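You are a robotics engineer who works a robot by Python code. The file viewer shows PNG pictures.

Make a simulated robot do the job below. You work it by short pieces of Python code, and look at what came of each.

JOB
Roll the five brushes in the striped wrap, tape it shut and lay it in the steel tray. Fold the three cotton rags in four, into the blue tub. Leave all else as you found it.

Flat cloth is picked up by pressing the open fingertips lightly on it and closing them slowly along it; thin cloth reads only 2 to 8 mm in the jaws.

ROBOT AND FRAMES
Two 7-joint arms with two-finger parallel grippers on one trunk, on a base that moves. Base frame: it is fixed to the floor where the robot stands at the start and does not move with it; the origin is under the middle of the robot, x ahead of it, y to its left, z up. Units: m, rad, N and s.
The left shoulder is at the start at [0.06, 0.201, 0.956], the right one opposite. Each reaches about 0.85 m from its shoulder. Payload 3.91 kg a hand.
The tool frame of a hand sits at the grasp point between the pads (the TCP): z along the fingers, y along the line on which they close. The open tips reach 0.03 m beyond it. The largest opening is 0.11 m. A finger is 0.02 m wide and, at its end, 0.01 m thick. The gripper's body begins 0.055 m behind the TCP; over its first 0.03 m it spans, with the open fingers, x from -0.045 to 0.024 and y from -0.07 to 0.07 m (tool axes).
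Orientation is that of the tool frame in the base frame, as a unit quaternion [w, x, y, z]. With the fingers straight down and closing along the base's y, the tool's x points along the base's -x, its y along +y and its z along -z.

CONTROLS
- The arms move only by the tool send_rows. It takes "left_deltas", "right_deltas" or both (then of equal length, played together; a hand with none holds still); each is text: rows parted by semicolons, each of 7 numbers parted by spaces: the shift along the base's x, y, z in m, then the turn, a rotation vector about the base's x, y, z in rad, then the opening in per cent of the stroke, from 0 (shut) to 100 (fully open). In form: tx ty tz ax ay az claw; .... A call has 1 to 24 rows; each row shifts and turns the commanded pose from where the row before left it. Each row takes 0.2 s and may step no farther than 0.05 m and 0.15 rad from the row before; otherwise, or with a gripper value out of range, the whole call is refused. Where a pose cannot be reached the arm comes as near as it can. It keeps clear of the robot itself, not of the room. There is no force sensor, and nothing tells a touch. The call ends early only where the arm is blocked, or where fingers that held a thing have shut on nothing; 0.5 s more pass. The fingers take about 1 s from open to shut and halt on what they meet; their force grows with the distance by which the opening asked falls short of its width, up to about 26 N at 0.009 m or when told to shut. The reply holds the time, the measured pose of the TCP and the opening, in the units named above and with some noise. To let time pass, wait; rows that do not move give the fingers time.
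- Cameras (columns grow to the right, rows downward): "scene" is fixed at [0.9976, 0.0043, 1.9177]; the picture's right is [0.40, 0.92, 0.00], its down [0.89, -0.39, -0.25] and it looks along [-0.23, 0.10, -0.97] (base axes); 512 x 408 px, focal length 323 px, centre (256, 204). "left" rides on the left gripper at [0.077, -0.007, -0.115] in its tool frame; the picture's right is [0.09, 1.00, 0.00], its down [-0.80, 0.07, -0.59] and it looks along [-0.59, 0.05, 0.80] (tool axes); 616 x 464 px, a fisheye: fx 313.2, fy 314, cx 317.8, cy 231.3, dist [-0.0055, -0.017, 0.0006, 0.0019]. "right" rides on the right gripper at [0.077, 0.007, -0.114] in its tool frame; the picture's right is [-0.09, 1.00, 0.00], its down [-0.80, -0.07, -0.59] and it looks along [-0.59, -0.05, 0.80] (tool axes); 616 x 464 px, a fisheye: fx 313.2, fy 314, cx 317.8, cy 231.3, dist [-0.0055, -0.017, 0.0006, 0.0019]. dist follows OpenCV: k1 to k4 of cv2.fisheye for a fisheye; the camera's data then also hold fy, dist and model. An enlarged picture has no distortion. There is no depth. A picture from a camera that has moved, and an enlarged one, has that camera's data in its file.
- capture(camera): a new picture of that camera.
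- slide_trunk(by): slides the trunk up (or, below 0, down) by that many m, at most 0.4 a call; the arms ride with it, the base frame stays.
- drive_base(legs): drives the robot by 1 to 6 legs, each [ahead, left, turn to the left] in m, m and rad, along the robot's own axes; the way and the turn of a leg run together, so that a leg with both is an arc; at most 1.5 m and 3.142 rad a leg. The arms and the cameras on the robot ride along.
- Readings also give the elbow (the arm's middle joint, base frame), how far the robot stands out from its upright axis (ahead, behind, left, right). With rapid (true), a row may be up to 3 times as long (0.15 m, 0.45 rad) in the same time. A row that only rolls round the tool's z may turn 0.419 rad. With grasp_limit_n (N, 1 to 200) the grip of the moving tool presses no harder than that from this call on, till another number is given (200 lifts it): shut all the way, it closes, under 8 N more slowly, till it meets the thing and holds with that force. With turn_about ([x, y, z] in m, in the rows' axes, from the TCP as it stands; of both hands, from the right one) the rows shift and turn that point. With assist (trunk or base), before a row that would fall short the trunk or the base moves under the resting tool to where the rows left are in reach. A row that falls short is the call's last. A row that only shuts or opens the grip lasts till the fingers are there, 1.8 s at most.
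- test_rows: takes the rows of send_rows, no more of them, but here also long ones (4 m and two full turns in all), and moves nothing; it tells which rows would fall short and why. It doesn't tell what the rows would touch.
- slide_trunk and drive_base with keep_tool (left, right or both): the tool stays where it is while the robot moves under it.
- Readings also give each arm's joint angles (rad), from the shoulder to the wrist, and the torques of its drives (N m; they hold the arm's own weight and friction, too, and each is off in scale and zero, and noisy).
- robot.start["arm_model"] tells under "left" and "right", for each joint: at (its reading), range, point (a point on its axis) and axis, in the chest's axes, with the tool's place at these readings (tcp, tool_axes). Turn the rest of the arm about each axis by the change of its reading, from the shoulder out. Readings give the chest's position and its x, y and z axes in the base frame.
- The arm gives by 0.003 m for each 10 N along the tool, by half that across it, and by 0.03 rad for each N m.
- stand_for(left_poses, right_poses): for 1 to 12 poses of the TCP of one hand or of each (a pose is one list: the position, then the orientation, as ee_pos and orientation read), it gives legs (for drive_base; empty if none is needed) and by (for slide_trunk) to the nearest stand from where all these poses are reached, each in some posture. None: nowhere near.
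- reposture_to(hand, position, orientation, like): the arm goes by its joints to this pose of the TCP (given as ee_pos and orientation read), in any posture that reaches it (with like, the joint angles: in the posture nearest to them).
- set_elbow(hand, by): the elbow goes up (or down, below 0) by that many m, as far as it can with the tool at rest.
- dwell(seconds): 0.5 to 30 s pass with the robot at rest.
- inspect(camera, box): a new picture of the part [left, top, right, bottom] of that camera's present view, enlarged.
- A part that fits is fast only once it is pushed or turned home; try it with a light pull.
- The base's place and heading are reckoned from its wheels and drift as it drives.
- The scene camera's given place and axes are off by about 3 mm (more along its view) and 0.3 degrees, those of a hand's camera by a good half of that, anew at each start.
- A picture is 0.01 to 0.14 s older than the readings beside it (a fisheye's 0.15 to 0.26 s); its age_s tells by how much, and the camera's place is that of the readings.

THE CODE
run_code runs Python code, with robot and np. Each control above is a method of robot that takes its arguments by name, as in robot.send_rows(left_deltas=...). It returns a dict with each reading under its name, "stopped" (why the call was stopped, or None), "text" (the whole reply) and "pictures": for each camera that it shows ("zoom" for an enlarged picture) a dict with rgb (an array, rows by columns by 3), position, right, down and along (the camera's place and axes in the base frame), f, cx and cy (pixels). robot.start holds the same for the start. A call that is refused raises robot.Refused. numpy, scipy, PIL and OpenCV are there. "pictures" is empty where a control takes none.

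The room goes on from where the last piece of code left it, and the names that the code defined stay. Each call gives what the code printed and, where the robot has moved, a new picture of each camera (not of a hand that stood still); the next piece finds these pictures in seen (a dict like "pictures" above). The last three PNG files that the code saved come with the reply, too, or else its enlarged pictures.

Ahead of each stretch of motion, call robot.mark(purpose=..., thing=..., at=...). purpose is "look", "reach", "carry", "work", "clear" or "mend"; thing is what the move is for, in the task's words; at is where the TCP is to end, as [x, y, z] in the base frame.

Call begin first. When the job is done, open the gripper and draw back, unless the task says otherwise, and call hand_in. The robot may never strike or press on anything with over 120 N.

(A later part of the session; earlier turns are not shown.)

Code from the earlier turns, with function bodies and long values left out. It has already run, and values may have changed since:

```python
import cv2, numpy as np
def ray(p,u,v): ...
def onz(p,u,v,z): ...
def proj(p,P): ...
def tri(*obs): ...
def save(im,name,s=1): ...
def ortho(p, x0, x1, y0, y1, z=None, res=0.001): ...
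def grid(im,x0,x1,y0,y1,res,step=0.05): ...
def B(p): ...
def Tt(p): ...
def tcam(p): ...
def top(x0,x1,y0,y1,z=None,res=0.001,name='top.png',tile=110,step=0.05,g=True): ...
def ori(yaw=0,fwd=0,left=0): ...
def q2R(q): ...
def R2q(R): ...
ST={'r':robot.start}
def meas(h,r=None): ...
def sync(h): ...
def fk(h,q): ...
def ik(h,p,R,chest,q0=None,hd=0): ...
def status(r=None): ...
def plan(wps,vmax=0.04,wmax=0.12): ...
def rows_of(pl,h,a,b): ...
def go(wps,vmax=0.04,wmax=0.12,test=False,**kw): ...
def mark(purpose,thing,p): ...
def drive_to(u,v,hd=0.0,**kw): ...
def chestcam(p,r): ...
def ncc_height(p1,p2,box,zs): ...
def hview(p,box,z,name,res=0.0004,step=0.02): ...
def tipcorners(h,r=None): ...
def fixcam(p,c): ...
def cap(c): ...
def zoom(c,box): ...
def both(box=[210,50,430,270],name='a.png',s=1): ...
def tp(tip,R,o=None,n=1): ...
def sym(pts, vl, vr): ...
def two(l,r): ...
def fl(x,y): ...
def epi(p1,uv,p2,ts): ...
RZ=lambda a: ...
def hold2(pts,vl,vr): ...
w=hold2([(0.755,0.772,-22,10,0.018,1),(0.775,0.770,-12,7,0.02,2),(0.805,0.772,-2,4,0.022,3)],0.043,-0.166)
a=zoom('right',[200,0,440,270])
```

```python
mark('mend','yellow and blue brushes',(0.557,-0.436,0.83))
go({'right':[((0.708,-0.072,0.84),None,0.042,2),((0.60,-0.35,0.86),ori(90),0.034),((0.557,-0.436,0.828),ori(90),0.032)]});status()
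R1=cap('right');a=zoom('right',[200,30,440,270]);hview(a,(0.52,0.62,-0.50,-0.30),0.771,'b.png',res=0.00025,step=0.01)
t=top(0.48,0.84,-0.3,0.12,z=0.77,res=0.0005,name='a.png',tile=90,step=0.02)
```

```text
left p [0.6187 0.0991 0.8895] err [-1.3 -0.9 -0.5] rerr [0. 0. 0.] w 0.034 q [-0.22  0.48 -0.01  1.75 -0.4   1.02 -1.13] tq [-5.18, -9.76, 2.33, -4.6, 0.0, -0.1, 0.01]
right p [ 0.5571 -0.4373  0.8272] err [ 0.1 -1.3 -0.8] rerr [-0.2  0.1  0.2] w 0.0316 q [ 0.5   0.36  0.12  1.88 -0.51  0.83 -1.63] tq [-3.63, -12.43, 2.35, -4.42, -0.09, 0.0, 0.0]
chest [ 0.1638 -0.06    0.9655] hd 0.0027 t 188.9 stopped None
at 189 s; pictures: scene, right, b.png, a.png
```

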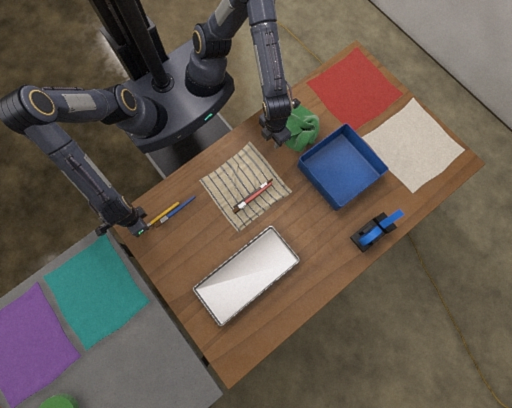

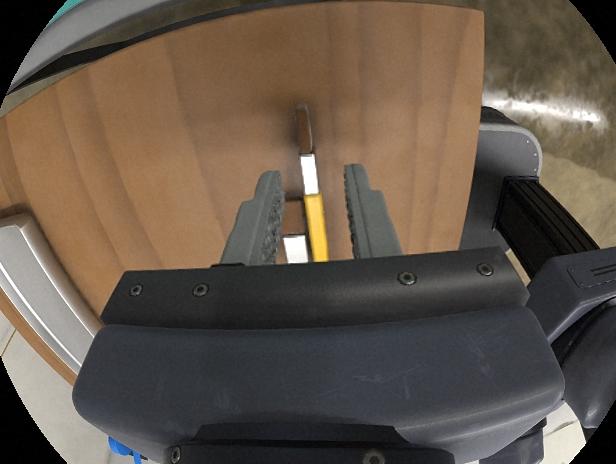

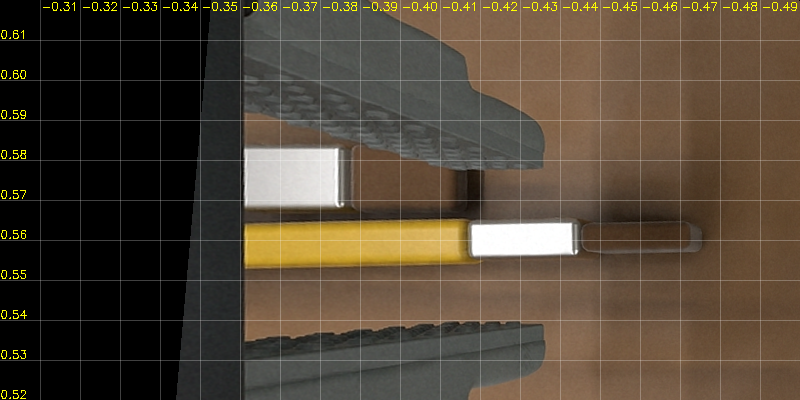

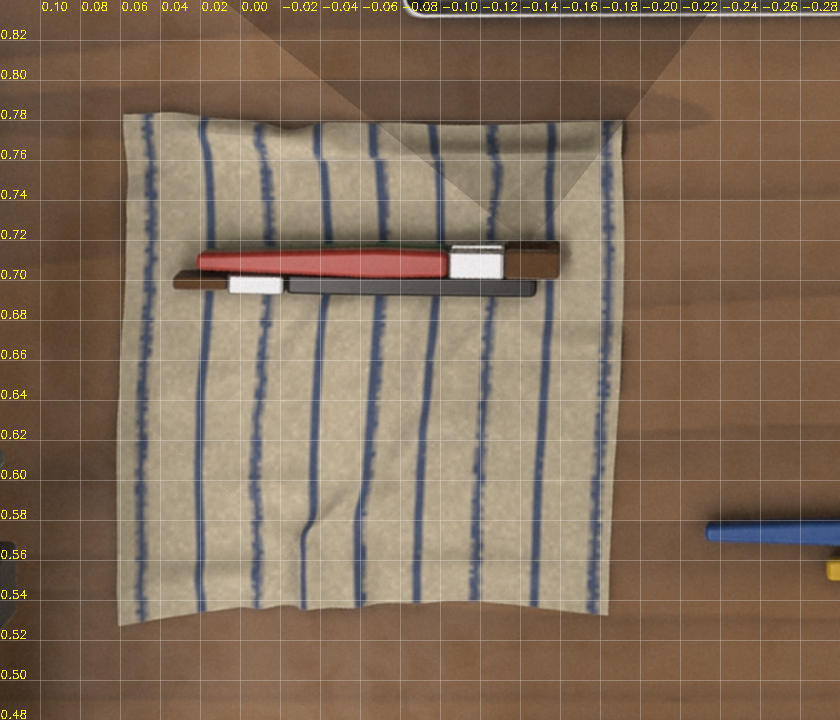

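```python
mark('mend','yellow brush',(0.560,-0.437,0.794))
go({'right':[((0.5602,-0.437,0.794),ori(90.5),0.028,3),(None,None,0.0)]},grasp_limit_n=12);status()
assert ST['r']['right_width']>0.005
mark('mend','yellow brush',(0.674,-0.115,0.7975))
go({'right':[((0.563,-0.43,0.825),None,None,2),((0.66,-0.16,0.835),ori(90),None),((0.674,-0.115,0.815),ori(89.5),None),((0.674,-0.115,0.7975),None,None,2),(None,None,0.018)]})
mark('mend','blue brush',(0.576,-0.33,0.7925))
go({'right':[((0.673,-0.118,0.83),None,0.022,2),((0.59,-0.30,0.84),ori(90),0.034),((0.576,-0.33,0.815),ori(90),0.034)]});status()
R1=cap('right');a=zoom('right',[200,30,440,270]);hview(a,(0.52,0.62,-0.43,-0.23),0.769,'b.png',res=0.00025,step=0.01)
t=top(0.60,0.80,-0.22,0.1,z=0.77,res=0.0004,name='a.png',tile=90,step=0.02)
```

```text
left p [0.6187 0.099  0.8895] err [-1.3 -1.  -0.5] rerr [0. 0. 0.] w 0.034 q [-0.22  0.48 -0.01  1.75 -0.4   1.02 -1.13] tq [-4.95, -9.36, 2.21, -4.56, -0.04, -0.11, 0.0]
right p [ 0.5604 -0.4383  0.7935] err [ 0.2 -1.3 -0.5] rerr [ 0.1 -0.1  0.1] w 0.0092 q [ 0.51  0.44  0.1   1.89 -0.55  0.74 -1.61] tq [-3.74, -13.88, 2.53, -3.91, -0.04, -0.09, 0.0]
chest [ 0.1639 -0.0601  0.9655] hd 0.0027 t 191.2 stopped None
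left p [0.6187 0.0993 0.8895] err [-1.3 -0.7 -0.5] rerr [0. 0. 0.] w 0.034 q [-0.22  0.49 -0.01  1.75 -0.4   1.02 -1.13] tq [-5.11, -9.5, 2.34, -4.52, -0.04, -0.09, -0.04]
right p [ 0.5754 -0.3316  0.8147] err [-0.6 -1.6 -0.3] rerr [-0.1 -0.1  0.1] w 0.0323 q [ 0.26  0.44  0.15  1.96 -0.61  0.78 -1.25] tq [-4.01, -12.4, 2.57, -4.39, -0.07, 0.04, 0.02]
chest [ 0.1639 -0.0599  0.9662] hd 0.0027 t 197.1 stopped None
at 197 s; pictures: scene, right, b.png, a.png
```

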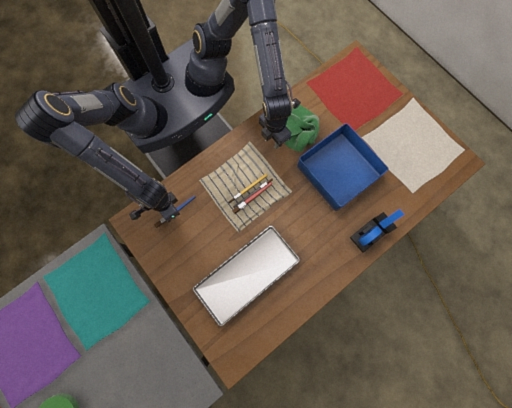

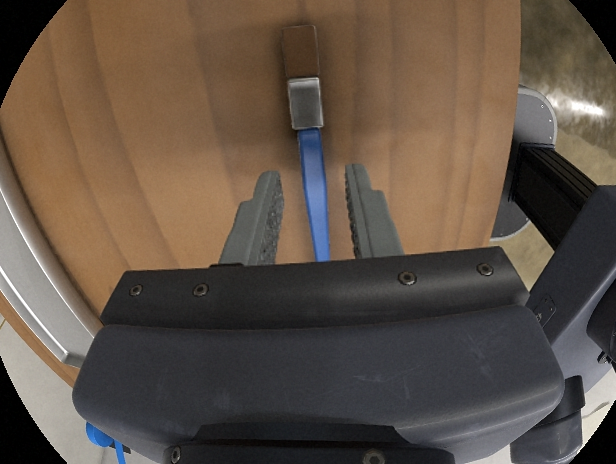

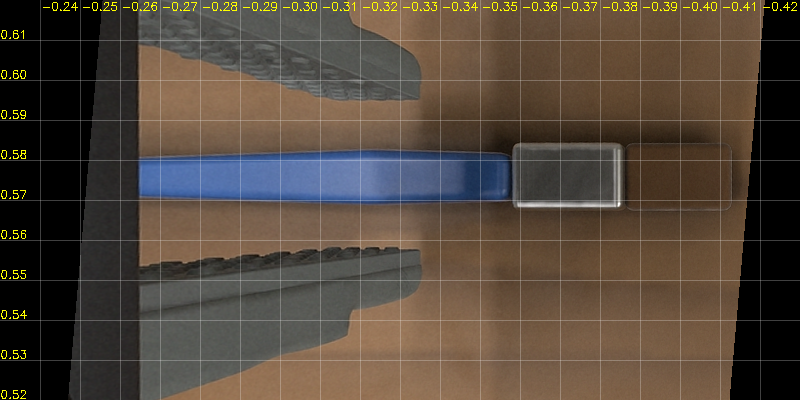

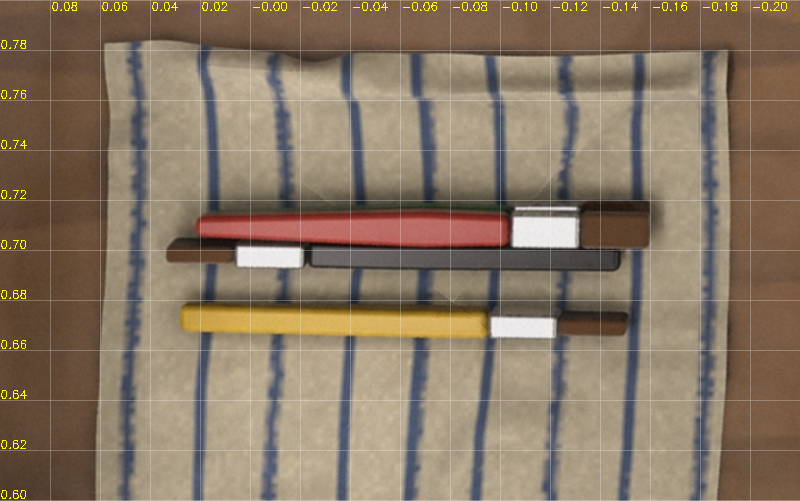

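```python
mark('mend','blue brush',(0.5765,-0.33,0.7925))
go({'right':[((0.5765,-0.33,0.7927),ori(90),0.03,2),(None,None,0.0)]})
assert ST['r']['right_width']>0.005
mark('mend','blue brush',(0.689,-0.070,0.811))
go({'right':[((0.582,-0.32,0.825),None,None,2),((0.675,-0.11,0.84),ori(90),None),((0.689,-0.070,0.825),ori(89.3),None),((0.689,-0.070,0.811),None,None,2),(None,None,0.022)]})
mark('reach','striped wrap',(0.755,-0.135,0.83))
go(two([((0.66,0.085,0.885),None,0.035),((0.755,0.012,0.83),ori(-90),0.035)],
       [((0.69,-0.075,0.845),None,0.03,2),((0.755,-0.138,0.83),ori(90),0.035)]));status()
R1=cap('right');L1=cap('left');b,a=both([170,30,470,280])
hview(b,(0.64,0.82,-0.08,0.10),0.763,'b.png',res=0.0003,step=0.01);hview(a,(0.64,0.82,-0.22,-0.04),0.763,'c.png',res=0.0003,step=0.01)
```

```text
left p [0.7536 0.0112 0.8291] err [-1.4 -0.8 -0.9] rerr [0.  0.2 0. ] w 0.034 q [-0.28  1.   -0.02  1.13 -0.36  1.14 -1.13] tq [-7.3, -14.89, 1.88, -4.57, -0.11, -0.16, 0.04]
right p [ 0.7554 -0.1393  0.8293] err [ 0.4 -1.3 -0.7] rerr [0.2 0.1 0.1] w 0.034 q [-0.14  1.    0.22  1.13 -0.56  1.19 -1.04] tq [-6.61, -19.07, 3.09, -5.12, -0.07, -0.16, -0.01]
chest [ 0.1648 -0.0596  0.9659] hd 0.0027 t 203.9 stopped None
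at 204 s; pictures: scene, right, left, a.png, b.png, c.png
```

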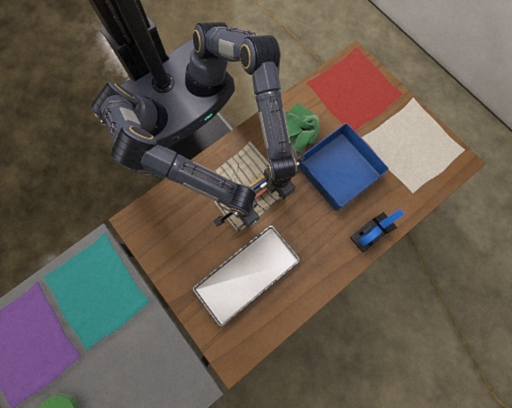

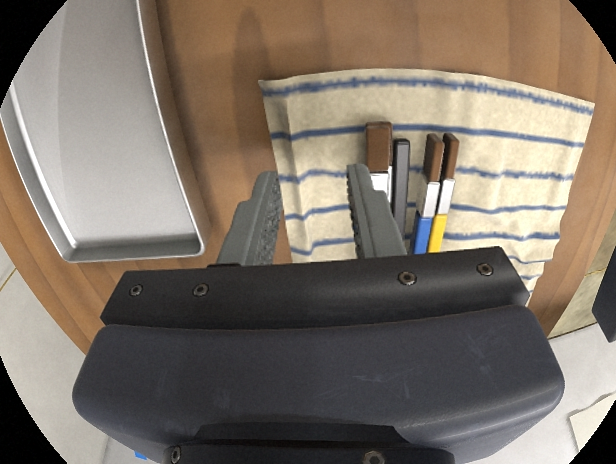

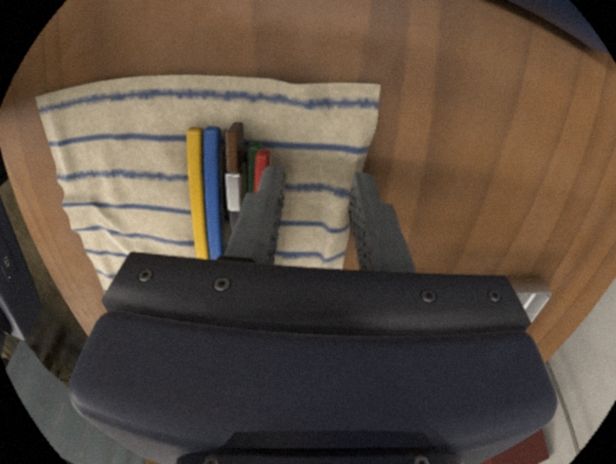

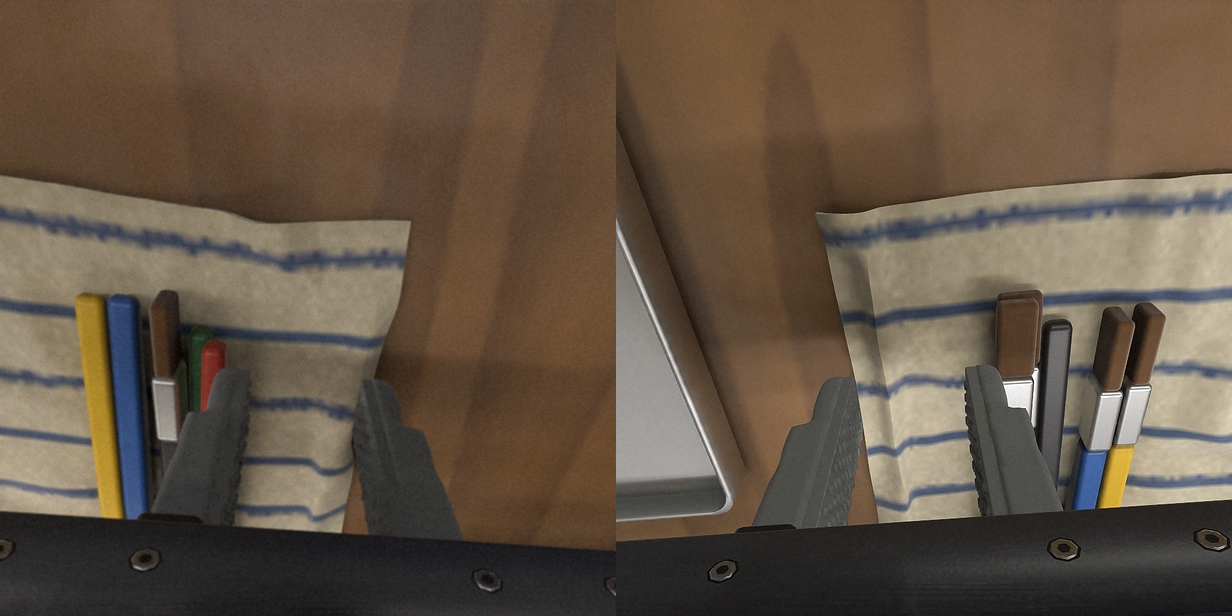

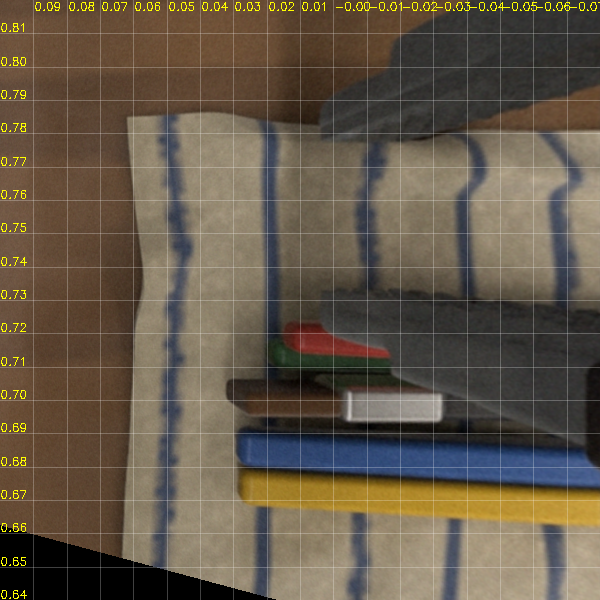

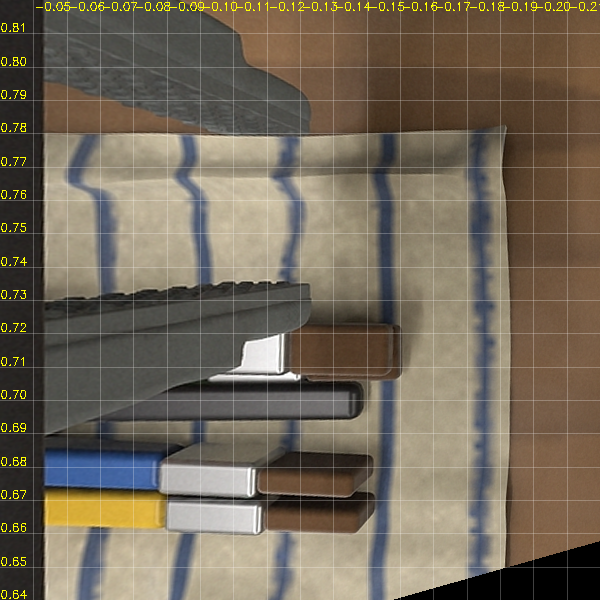

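```python
mark('work','striped wrap',(0.745,-0.138,0.79))
w=two([((0.763,0.011,0.80),ori(-90),0.034,2),((0.763,0.011,0.7903),None,None,2),(None,None,None,1),((0.750,0.011,0.7906),None,0.0,4)],
      [((0.758,-0.136,0.80),ori(90),0.034,2),((0.758,-0.136,0.7902),None,None,2),(None,None,None,1),((0.745,-0.136,0.7905),None,0.0,4)])
go(w,grasp_limit_n=18);status()
assert ST['r']['left_width']>0.001 and ST['r']['right_width']>0.001
w=sym([(0.743,0.781,4,None,2),(0.728,0.795,14,None,2),(0.705,0.800,25,None,2)],0.011,-0.136)
go(w);status();both([170,30,470,280])
t=top(0.52,0.80,-0.22,0.1,z=0.775,res=0.0004,name='b.png',tile=90,step=0.02)
```

```text
left p [0.7494 0.0105 0.7917] err [-0.6 -0.5  1.1] rerr [-0.3 -0.4  0. ] w 0.002 q [-0.26  1.04 -0.02  1.18 -0.37  1.04 -1.12] tq [-6.63, -12.92, 1.15, -3.47, -0.01, 0.13, -0.01]
right p [ 0.7451 -0.1368  0.7916] err [ 0.1 -0.8  1.1] rerr [ 0.2 -0.1 -0.1] w 0.0027 q [-0.13  1.03  0.2   1.21 -0.58  1.08 -1.  ] tq [-5.68, -16.39, 2.06, -3.72, -0.18, -0.09, 0.0]
chest [ 0.1644 -0.0596  0.9659] hd 0.0027 t 206.4 stopped None
left p [0.6912 0.0099 0.8265] err [-1.1 -1.1 -0.7] rerr [ 0.1 -0.1  0.1] w 0.0024 q [-0.6   0.75 -0.33  1.8  -0.68  0.39 -0.66] tq [-4.76, -11.37, 0.26, -4.29, -0.12, -0.31, -0.07]
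right p [ 0.6922 -0.1371  0.8263] err [-0.1 -1.1 -0.9] rerr [ 0.1  0.2 -0.2] w 0.0027 q [-0.36  0.72 -0.04  1.8  -1.    0.51 -0.44] tq [-4.4, -13.75, 2.5, -5.05, -0.15, -0.17, -0.09]
chest [ 0.1642 -0.0597  0.966 ] hd 0.0027 t 208.1 stopped None
at 208 s; pictures: scene, right, left, a.png, b.png
```

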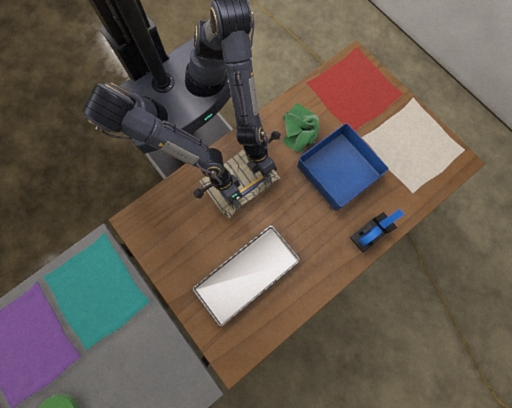

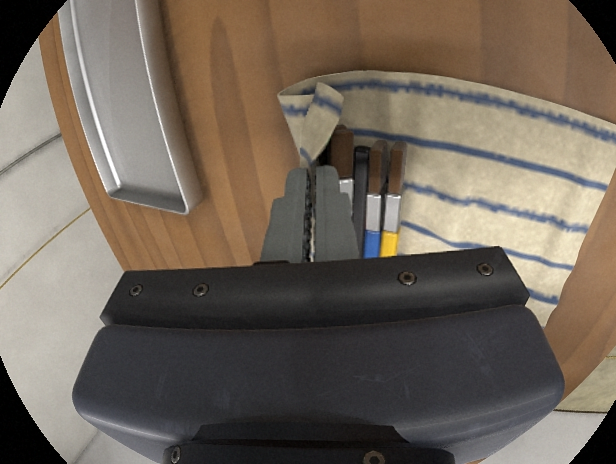

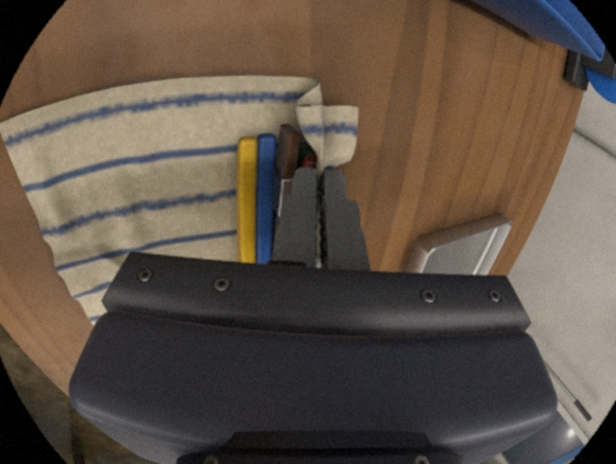

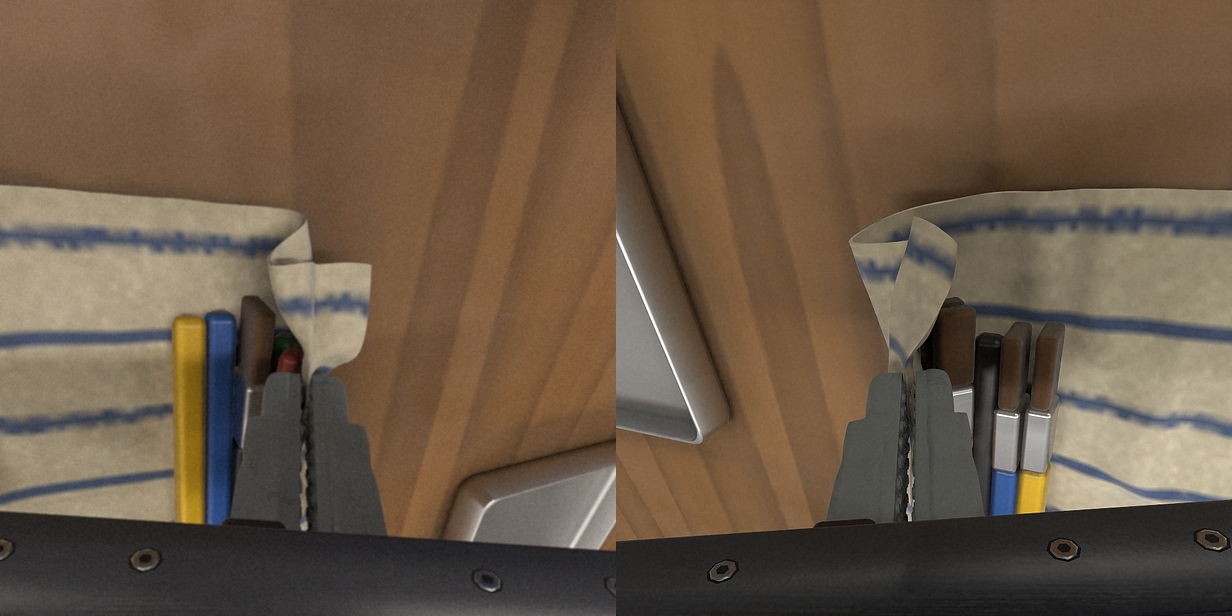

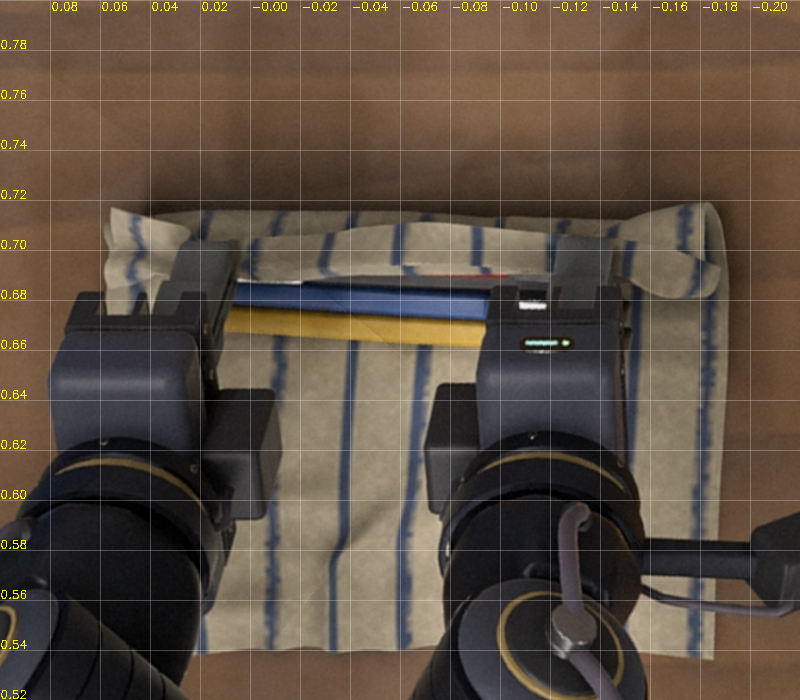

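```python
mark('work','striped wrap',(0.66,-0.136,0.815))
go(sym([(0.690,0.798,33,None,2),(0.674,0.792,38,None,2)],0.011,-0.136));status();both([170,30,470,280],'a.png')
mark('clear','striped wrap',(0.60,-0.136,0.815))
go(sym([(0.674,0.792,38,0.018,1),(0.655,0.786,30,0.02,2),(0.625,0.783,18,0.026,3),(0.575,0.790,6,0.034,2)],0.011,-0.136));status()
b,a=both([130,30,510,280],'b.png')
t=top(0.50,0.78,-0.22,0.1,z=0.772,res=0.0004,name='c.png',tile=90,step=0.02)
```

```text
left p [0.6542 0.0107 0.8149] err [-1.4 -0.3 -0.7] rerr [-0.  -0.2  0. ] w 0.0024 q [-1.12  0.99 -0.92  2.08 -0.72 -0.15 -0.3 ] tq [-3.8, -9.29, -4.04, -3.2, 0.09, -0.17, -0.11]
right p [ 0.6557 -0.1373  0.8149] err [ 0.2 -1.3 -0.7] rerr [-0.2  0.1  0. ] w 0.0027 q [-0.69  0.74 -0.38  2.08 -1.99  0.33  0.71] tq [-3.67, -11.28, 0.46, -4.17, -0.09, 0.39, -0.09]
chest [ 0.1639 -0.0598  0.9658] hd 0.0027 t 209.5 stopped None
left p [0.5698 0.0099 0.8197] err [-2.  -1.1 -0.1] rerr [ 0.1 -0.1 -0.1] w 0.0343 q [-0.49  0.61 -0.08  1.99 -0.54  0.65 -0.72] tq [-4.74, -8.98, 1.12, -3.75, -0.01, -0.07, -0.03]
right p [ 0.5713 -0.1373  0.8194] err [-0.6 -1.3 -0.4] rerr [ 0.  -0.1 -0.1] w 0.034 q [-0.33  0.6   0.08  2.   -0.67  0.7  -0.64] tq [-3.66, -11.12, 2.71, -4.52, 0.02, -0.05, -0.1]
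chest [ 0.1639 -0.0597  0.9658] hd 0.0027 t 212.0 stopped None
at 212 s; pictures: scene, right, left, a.png, b.png, c.png
```

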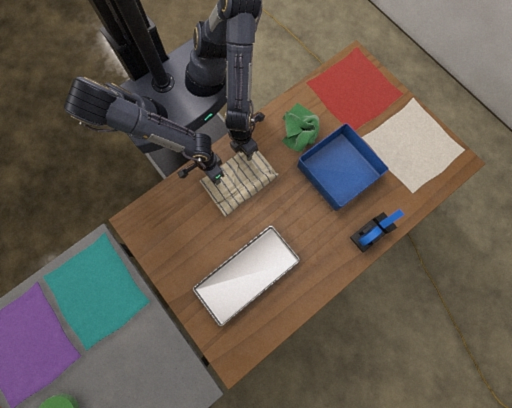

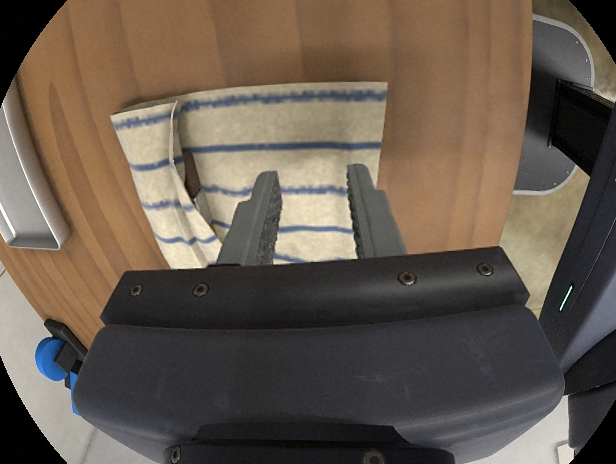

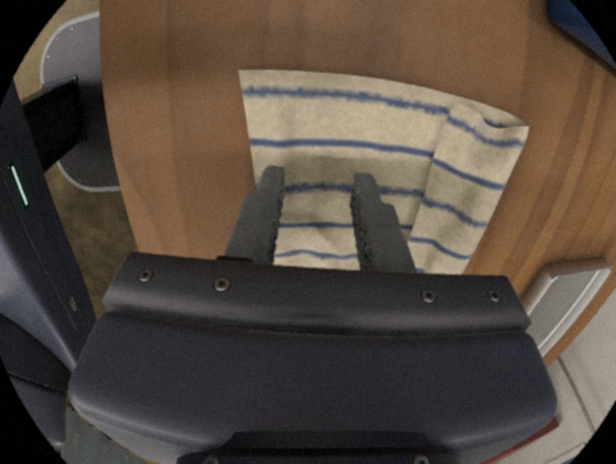

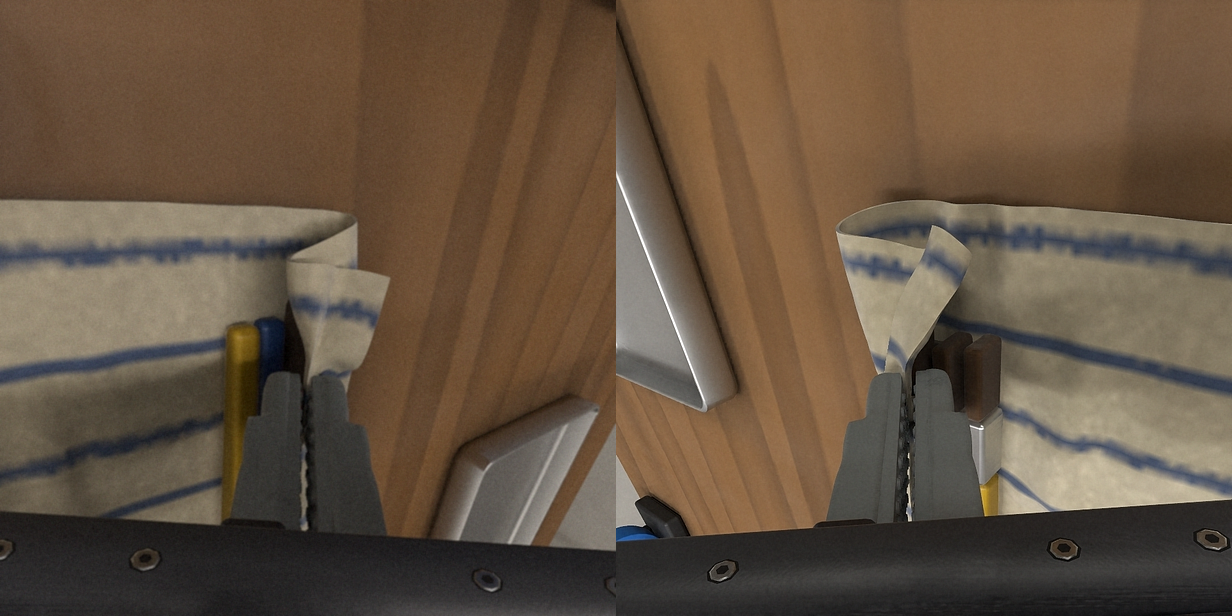

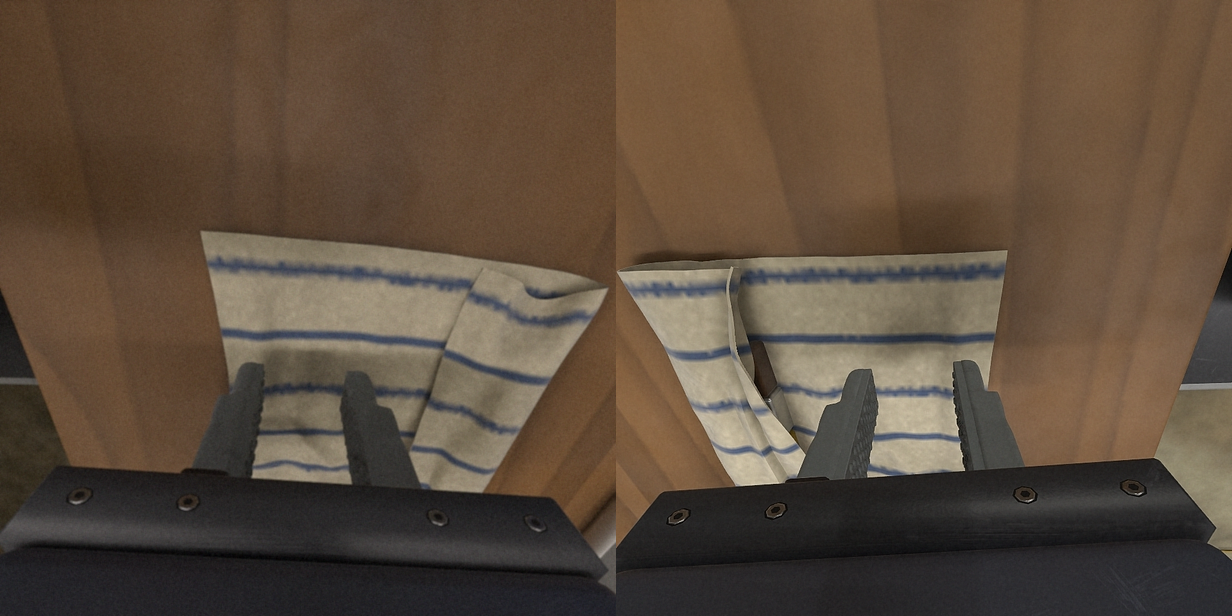

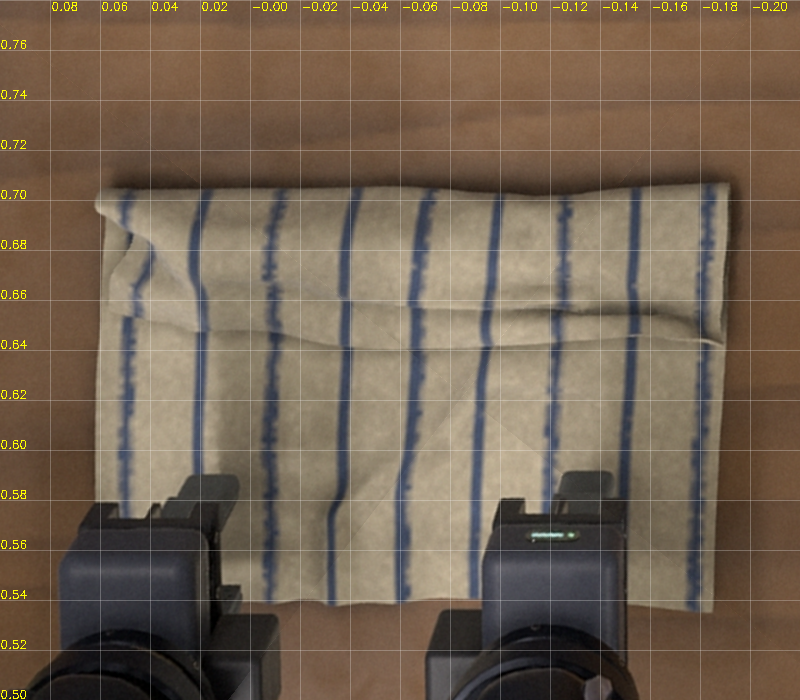

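```python
R1=cap('right');L1=cap('left')
eR=[onz(R1,*uv,0.762) for uv in[(387,82),(381,150)]];eL=[onz(L1,*uv,0.762) for uv in[(239,70),(252,150),(257,180)]];print(eR,eL)
ul=eL[2][0]+0.005+0.017+0.0015;ur=eR[1][0]+0.001+0.005+0.017+0.0005
print(ul,ur);assert abs(ul-0.565)<0.006 and abs(ur-0.563)<0.006
mark('work','striped wrap',(ur+0.013,-0.134,0.79))
w=two([((ul,0.009,0.80),ori(-90),0.034,2),((ul,0.009,0.7898),None,None,2),(None,None,None,1),((ul+0.013,0.009,0.7902),None,0.0,4)],
      [((ur,-0.134,0.80),ori(90),0.034,2),((ur,-0.134,0.7899),None,None,2),(None,None,None,1),((ur+0.013,-0.134,0.7903),None,0.0,4)])
go(w);status()
assert ST['r']['left_width']>0.001 and ST['r']['right_width']>0.001
w=sym([(0.584,0.785,-2,None,2),(0.620,0.812,-9,None,2),(0.668,0.812,-17,None,2),(0.705,0.798,-23,None,2),(0.722,0.786,-26,None,2)],0.009,-0.134)
go(w,test=True);go(w);status();both([170,30,470,280])
t=top(0.56,0.80,-0.22,0.1,z=0.778,res=0.0004,name='b.png',tile=90,step=0.02)
```

```text
[array([ 0.534 , -0.1853,  0.762 ]), array([ 0.5378, -0.1453,  0.762 ])] [array([0.5292, 0.0651, 0.762 ]), array([0.5368, 0.0181, 0.762 ]), array([ 0.5396, -0.0016,  0.762 ])]
0.5631213563403582 0.5612978447443755
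left p [0.5746 0.0084 0.7916] err [-1.5 -0.6  1.4] rerr [-0.3 -0.1  0. ] w 0.0024 q [-0.4   0.72 -0.04  1.91 -0.48  0.7  -0.81] tq [-4.3, -9.38, 1.15, -2.29, -0.05, -0.06, -0.03]
right p [ 0.5744 -0.135   0.7916] err [ 0.1 -1.   1.3] rerr [-0.1  0.3 -0.2] w 0.002 q [-0.27  0.71  0.1   1.92 -0.6   0.75 -0.72] tq [-3.45, -11.78, 2.35, -2.84, 0.03, -0.14, -0.07]
chest [ 0.1637 -0.0596  0.9658] hd 0.0027 t 215.1 stopped None
10 rows: every row is in reach
left p [0.7341 0.0082 0.8131] err [-1.  -0.8  0.1] rerr [ 0.  0. -0.] w 0.0024 q [-0.21  1.28  0.06  0.66 -0.26  1.73 -1.22] tq [-8.38, -16.21, 1.05, -4.7, 0.02, 0.39, 0.03]
right p [ 0.735  -0.1352  0.8124] err [-0.2 -1.2 -0.6] rerr [-0.  -0.1 -0.1] w 0.0024 q [-0.15  1.27  0.18  0.68 -0.37  1.74 -1.19] tq [-6.66, -20.87, 2.26, -5.02, 0.09, 0.34, 0.01]
chest [ 0.1651 -0.0596  0.9658] hd 0.0027 t 217.6 stopped None
at 218 s; pictures: scene, right, left, a.png, b.png
```

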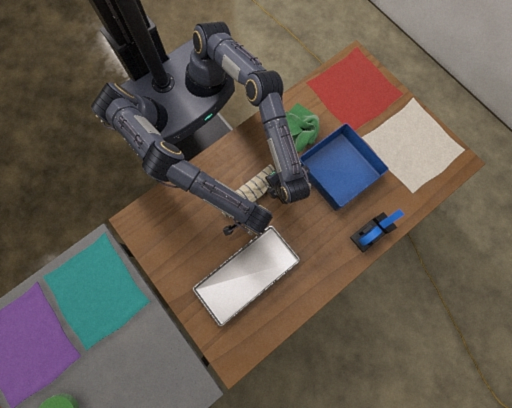

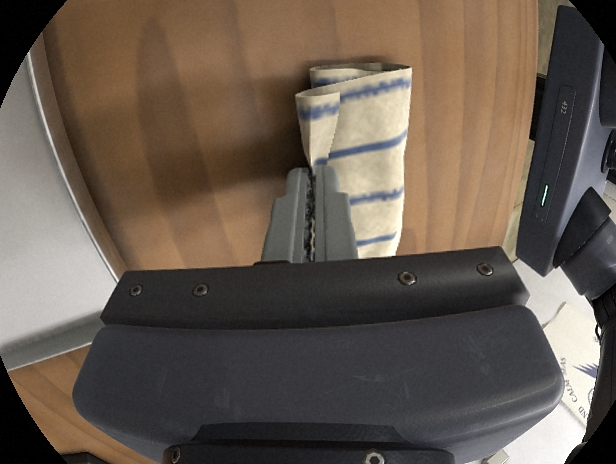

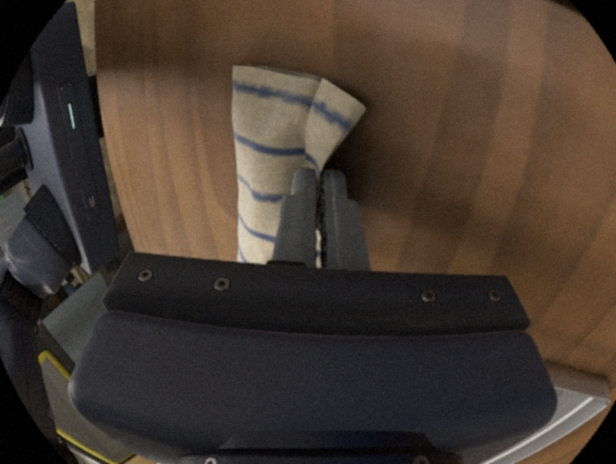

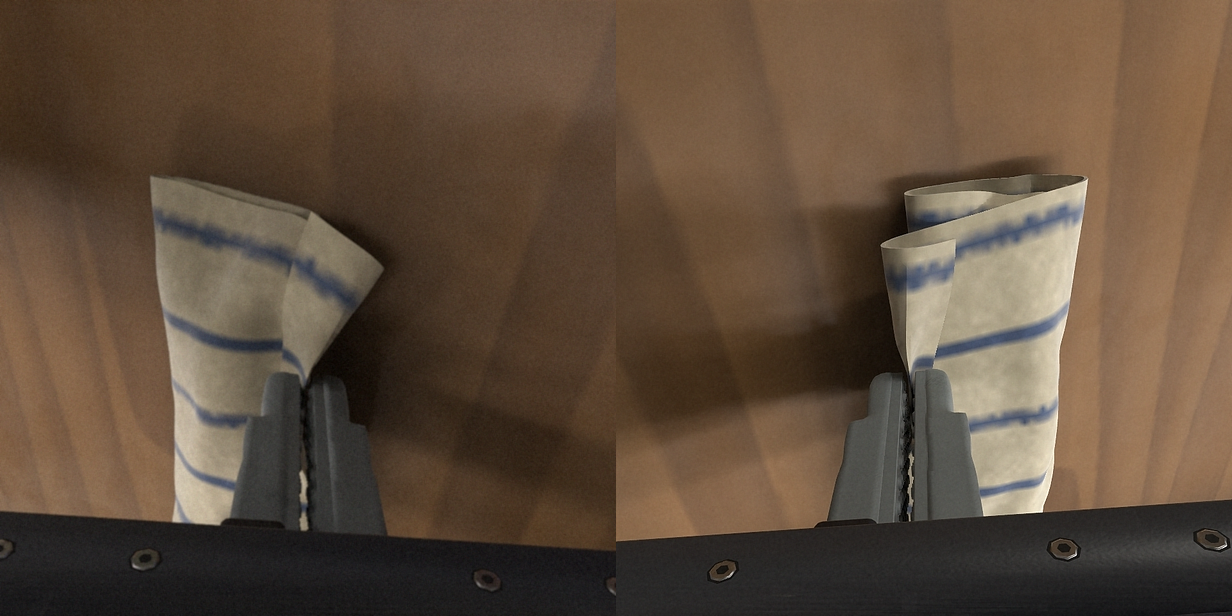

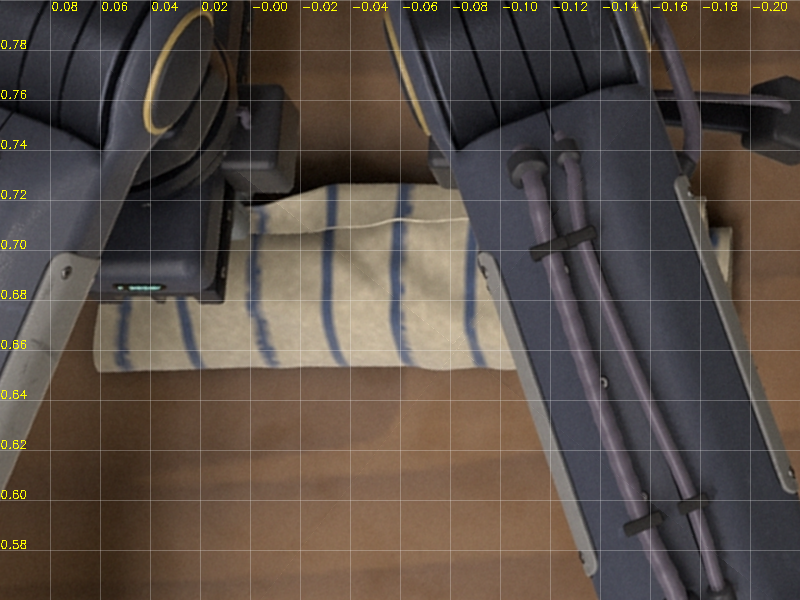

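```python
mark('clear','rolled wrap',(0.684,-0.123,0.845))
w=sym([(0.724,0.784,-26,0.018,1),(0.742,0.776,-16,0.02,2),(0.772,0.774,-5,0.024,3),(0.765,0.805,0,0.05,2)],0.009,-0.134)
w['left'].append(((0.686,0.0,0.842),ori(-90),0.084));w['right'].append(((0.684,-0.125,0.842),ori(90),0.084))
go(w,test=True);go(w);status();b,a=both([170,0,470,280])
t=top(0.56,0.80,-0.22,0.1,z=0.775,res=0.0004,name='b.png',tile=90,step=0.02)
```

```text
11 rows: every row is in reach
left p [ 0.6842 -0.001   0.8411] err [-1.8 -1.  -0.9] rerr [ 0.1 -0.3 -0.1] w 0.084 q [-0.34  0.83  0.01  1.45 -0.4   1.02 -1.  ] tq [-6.62, -12.42, 2.52, -4.65, 0.06, -0.06, 0.03]
right p [ 0.6834 -0.1268  0.8409] err [-0.6 -1.8 -1.1] rerr [-0.  -0.2 -0.1] w 0.0836 q [-0.24  0.82  0.13  1.46 -0.5   1.04 -0.94] tq [-4.88, -15.61, 3.51, -5.27, 0.11, 0.02, -0.08]
chest [ 0.1645 -0.0596  0.9658] hd 0.0027 t 220.3 stopped None
at 220 s; pictures: scene, right, left, a.png, b.png
```

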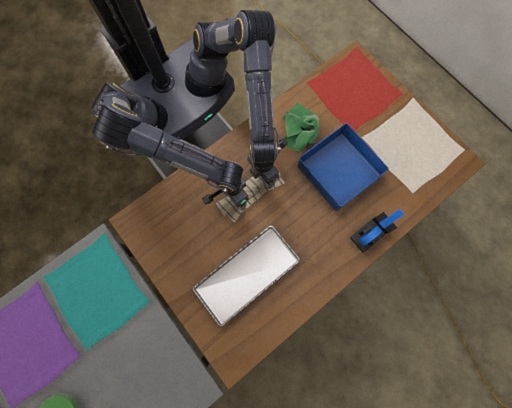

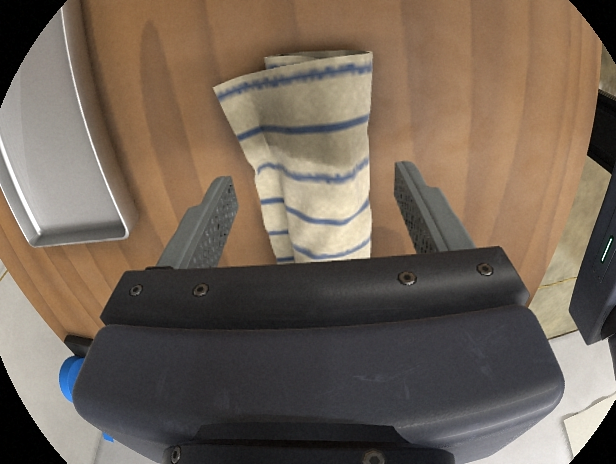

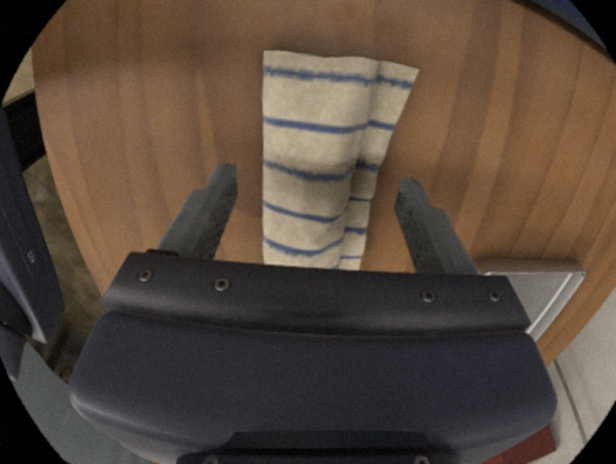

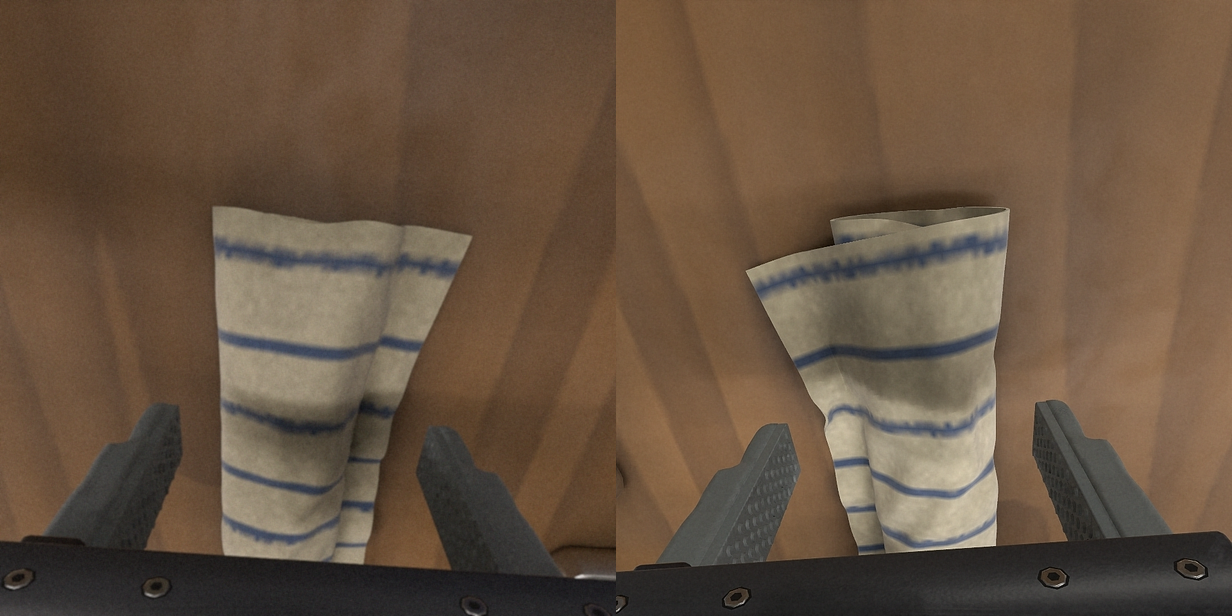

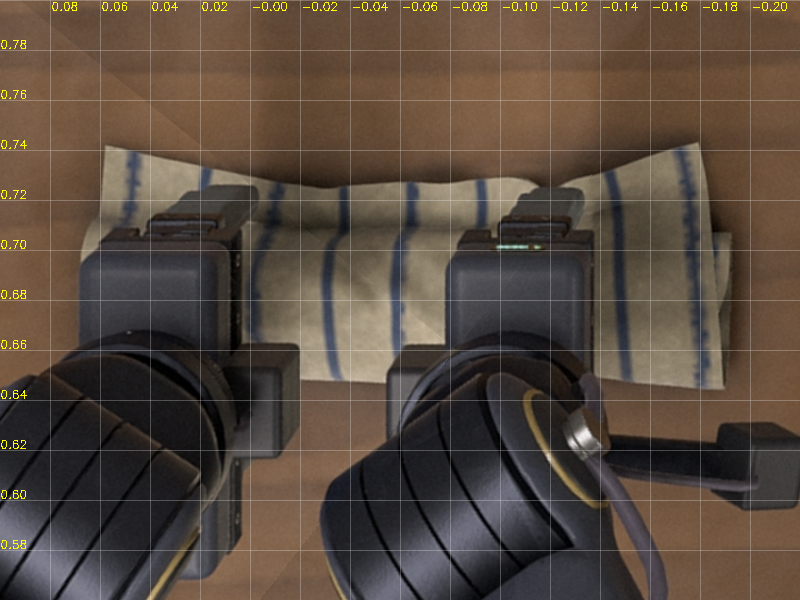

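```python
mark('work','rolled wrap',(0.679,-0.122,0.7955))
w=two([((0.681,-0.001,0.815),None,0.079,2),((0.681,-0.001,0.7955),None,0.079,2),(None,None,0.0)],
      [((0.6795,-0.122,0.815),None,0.079,2),((0.6795,-0.122,0.7957),None,0.079,2),(None,None,0.0)])
go(w,grasp_limit_n=3);status();b,a=both([170,0,470,280])
print(ST['r']['left_elbow'],ST['r']['right_elbow'])
```

```text
left p [ 0.6795 -0.0019  0.7957] err [-1.5 -0.9  0.2] rerr [-0.1 -0.1  0. ] w 0.0473 q [-0.32  0.9  -0.    1.49 -0.42  0.91 -0.97] tq [-6.26, -13.12, 1.88, -4.06, -0.07, -0.05, -0.01]
right p [ 0.6791 -0.1235  0.7947] err [-0.4 -1.5 -1. ] rerr [ 0.   0.2 -0.1] w 0.0456 q [-0.23  0.89  0.11  1.5  -0.53  0.94 -0.91] tq [-5.55, -15.63, 2.69, -4.81, -0.04, -0.03, 0.02]
chest [ 0.1645 -0.0596  0.9658] hd 0.0027 t 225.3 stopped None
[0.42, 0.256, 1.193] [0.535, -0.143, 1.186]
at 225 s; pictures: scene, right, left, a.png
```

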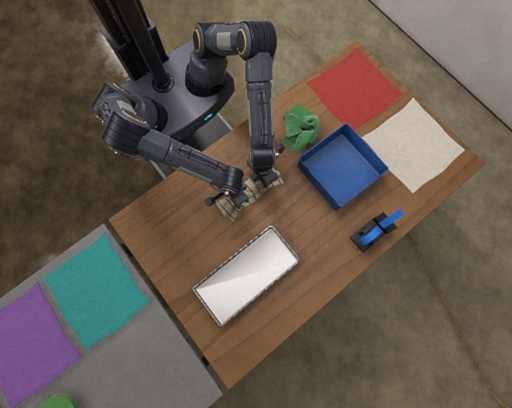

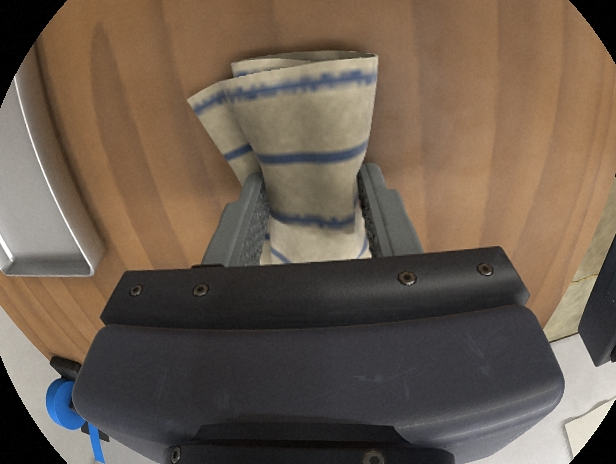

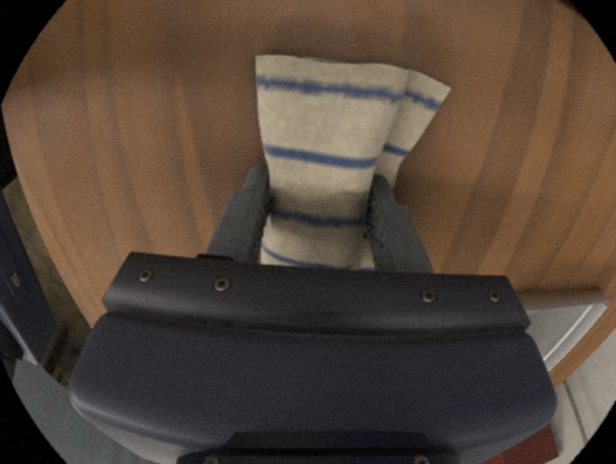

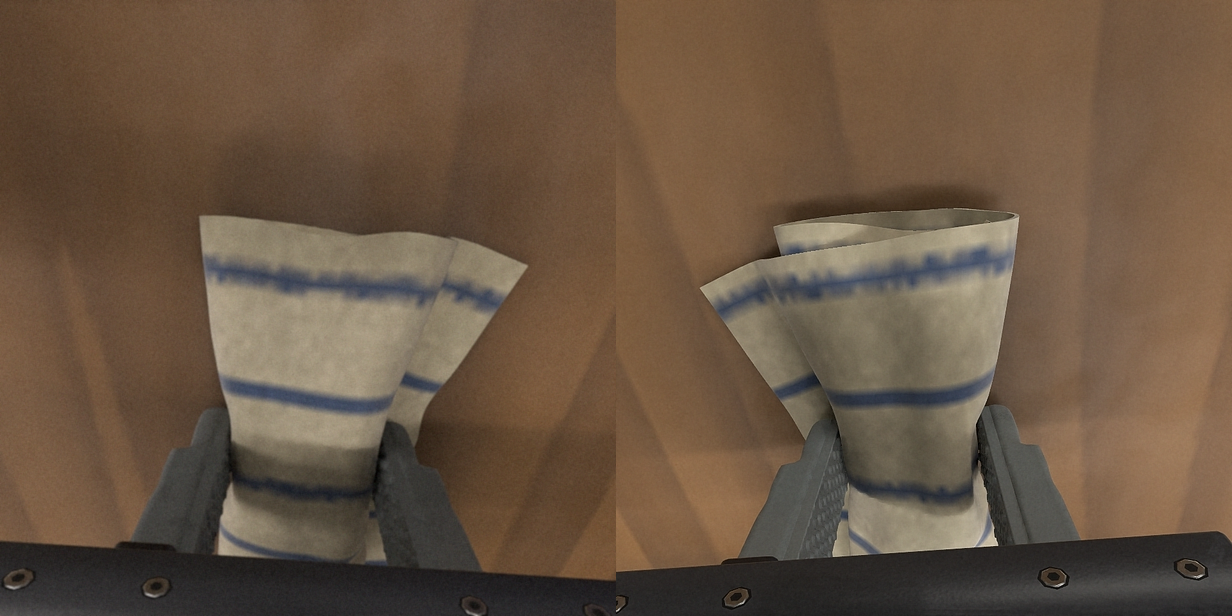

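```python
def tum(th,w,Nu=0.656,dz=0.0,o=None,n=2):
    t=np.radians(th);N=np.array([Nu,max(0.7655,0.7632+0.01*np.sin(t))+dz]);c=N+w/2*np.array([np.cos(t),np.sin(t)])
    return (c[0],c[1],th,o,n)
def sym2(pts,vl=-0.001,vr=-0.122):
    w=sym(pts,vl,vr)
    w['left']=[(p+[0.0015,0,0.0003],R,o,n) for p,R,o,n in w['left']];w['right']=[(p+[0.0003,0,0.0008],R,o,n) for p,R,o,n in w['right']]
    return w
mark('work','rolled wrap',(0.655,-0.122,0.805))
w=sym2([tum(10,0.046,o=0.034,n=2),tum(20,0.046,n=2),tum(32,0.046,n=3)])
go(w,test=True);go(w);status();b,a=both([170,0,470,280])
```

```text
7 rows: every row is in reach
left p [ 0.6596 -0.002   0.8056] err [-1.5 -1.  -0.8] rerr [-0.1  0.3  0.2] w 0.0476 q [-0.92  0.87 -0.66  1.97 -0.82  0.09 -0.32] tq [-4.65, -10.02, -2.44, -3.5, -0.02, -0.22, -0.06]
right p [ 0.6593 -0.1237  0.8056] err [-0.6 -1.7 -1.3] rerr [-0.1  0.3  0.2] w 0.0456 q [-0.87  0.84 -0.61  1.99 -1.14  0.11 -0.04] tq [-4.28, -11.99, -0.9, -4.05, -0.05, -0.1, 0.0]
chest [ 0.164  -0.0596  0.9658] hd 0.0027 t 227.8 stopped None
at 228 s; pictures: scene, right, left, a.png
```

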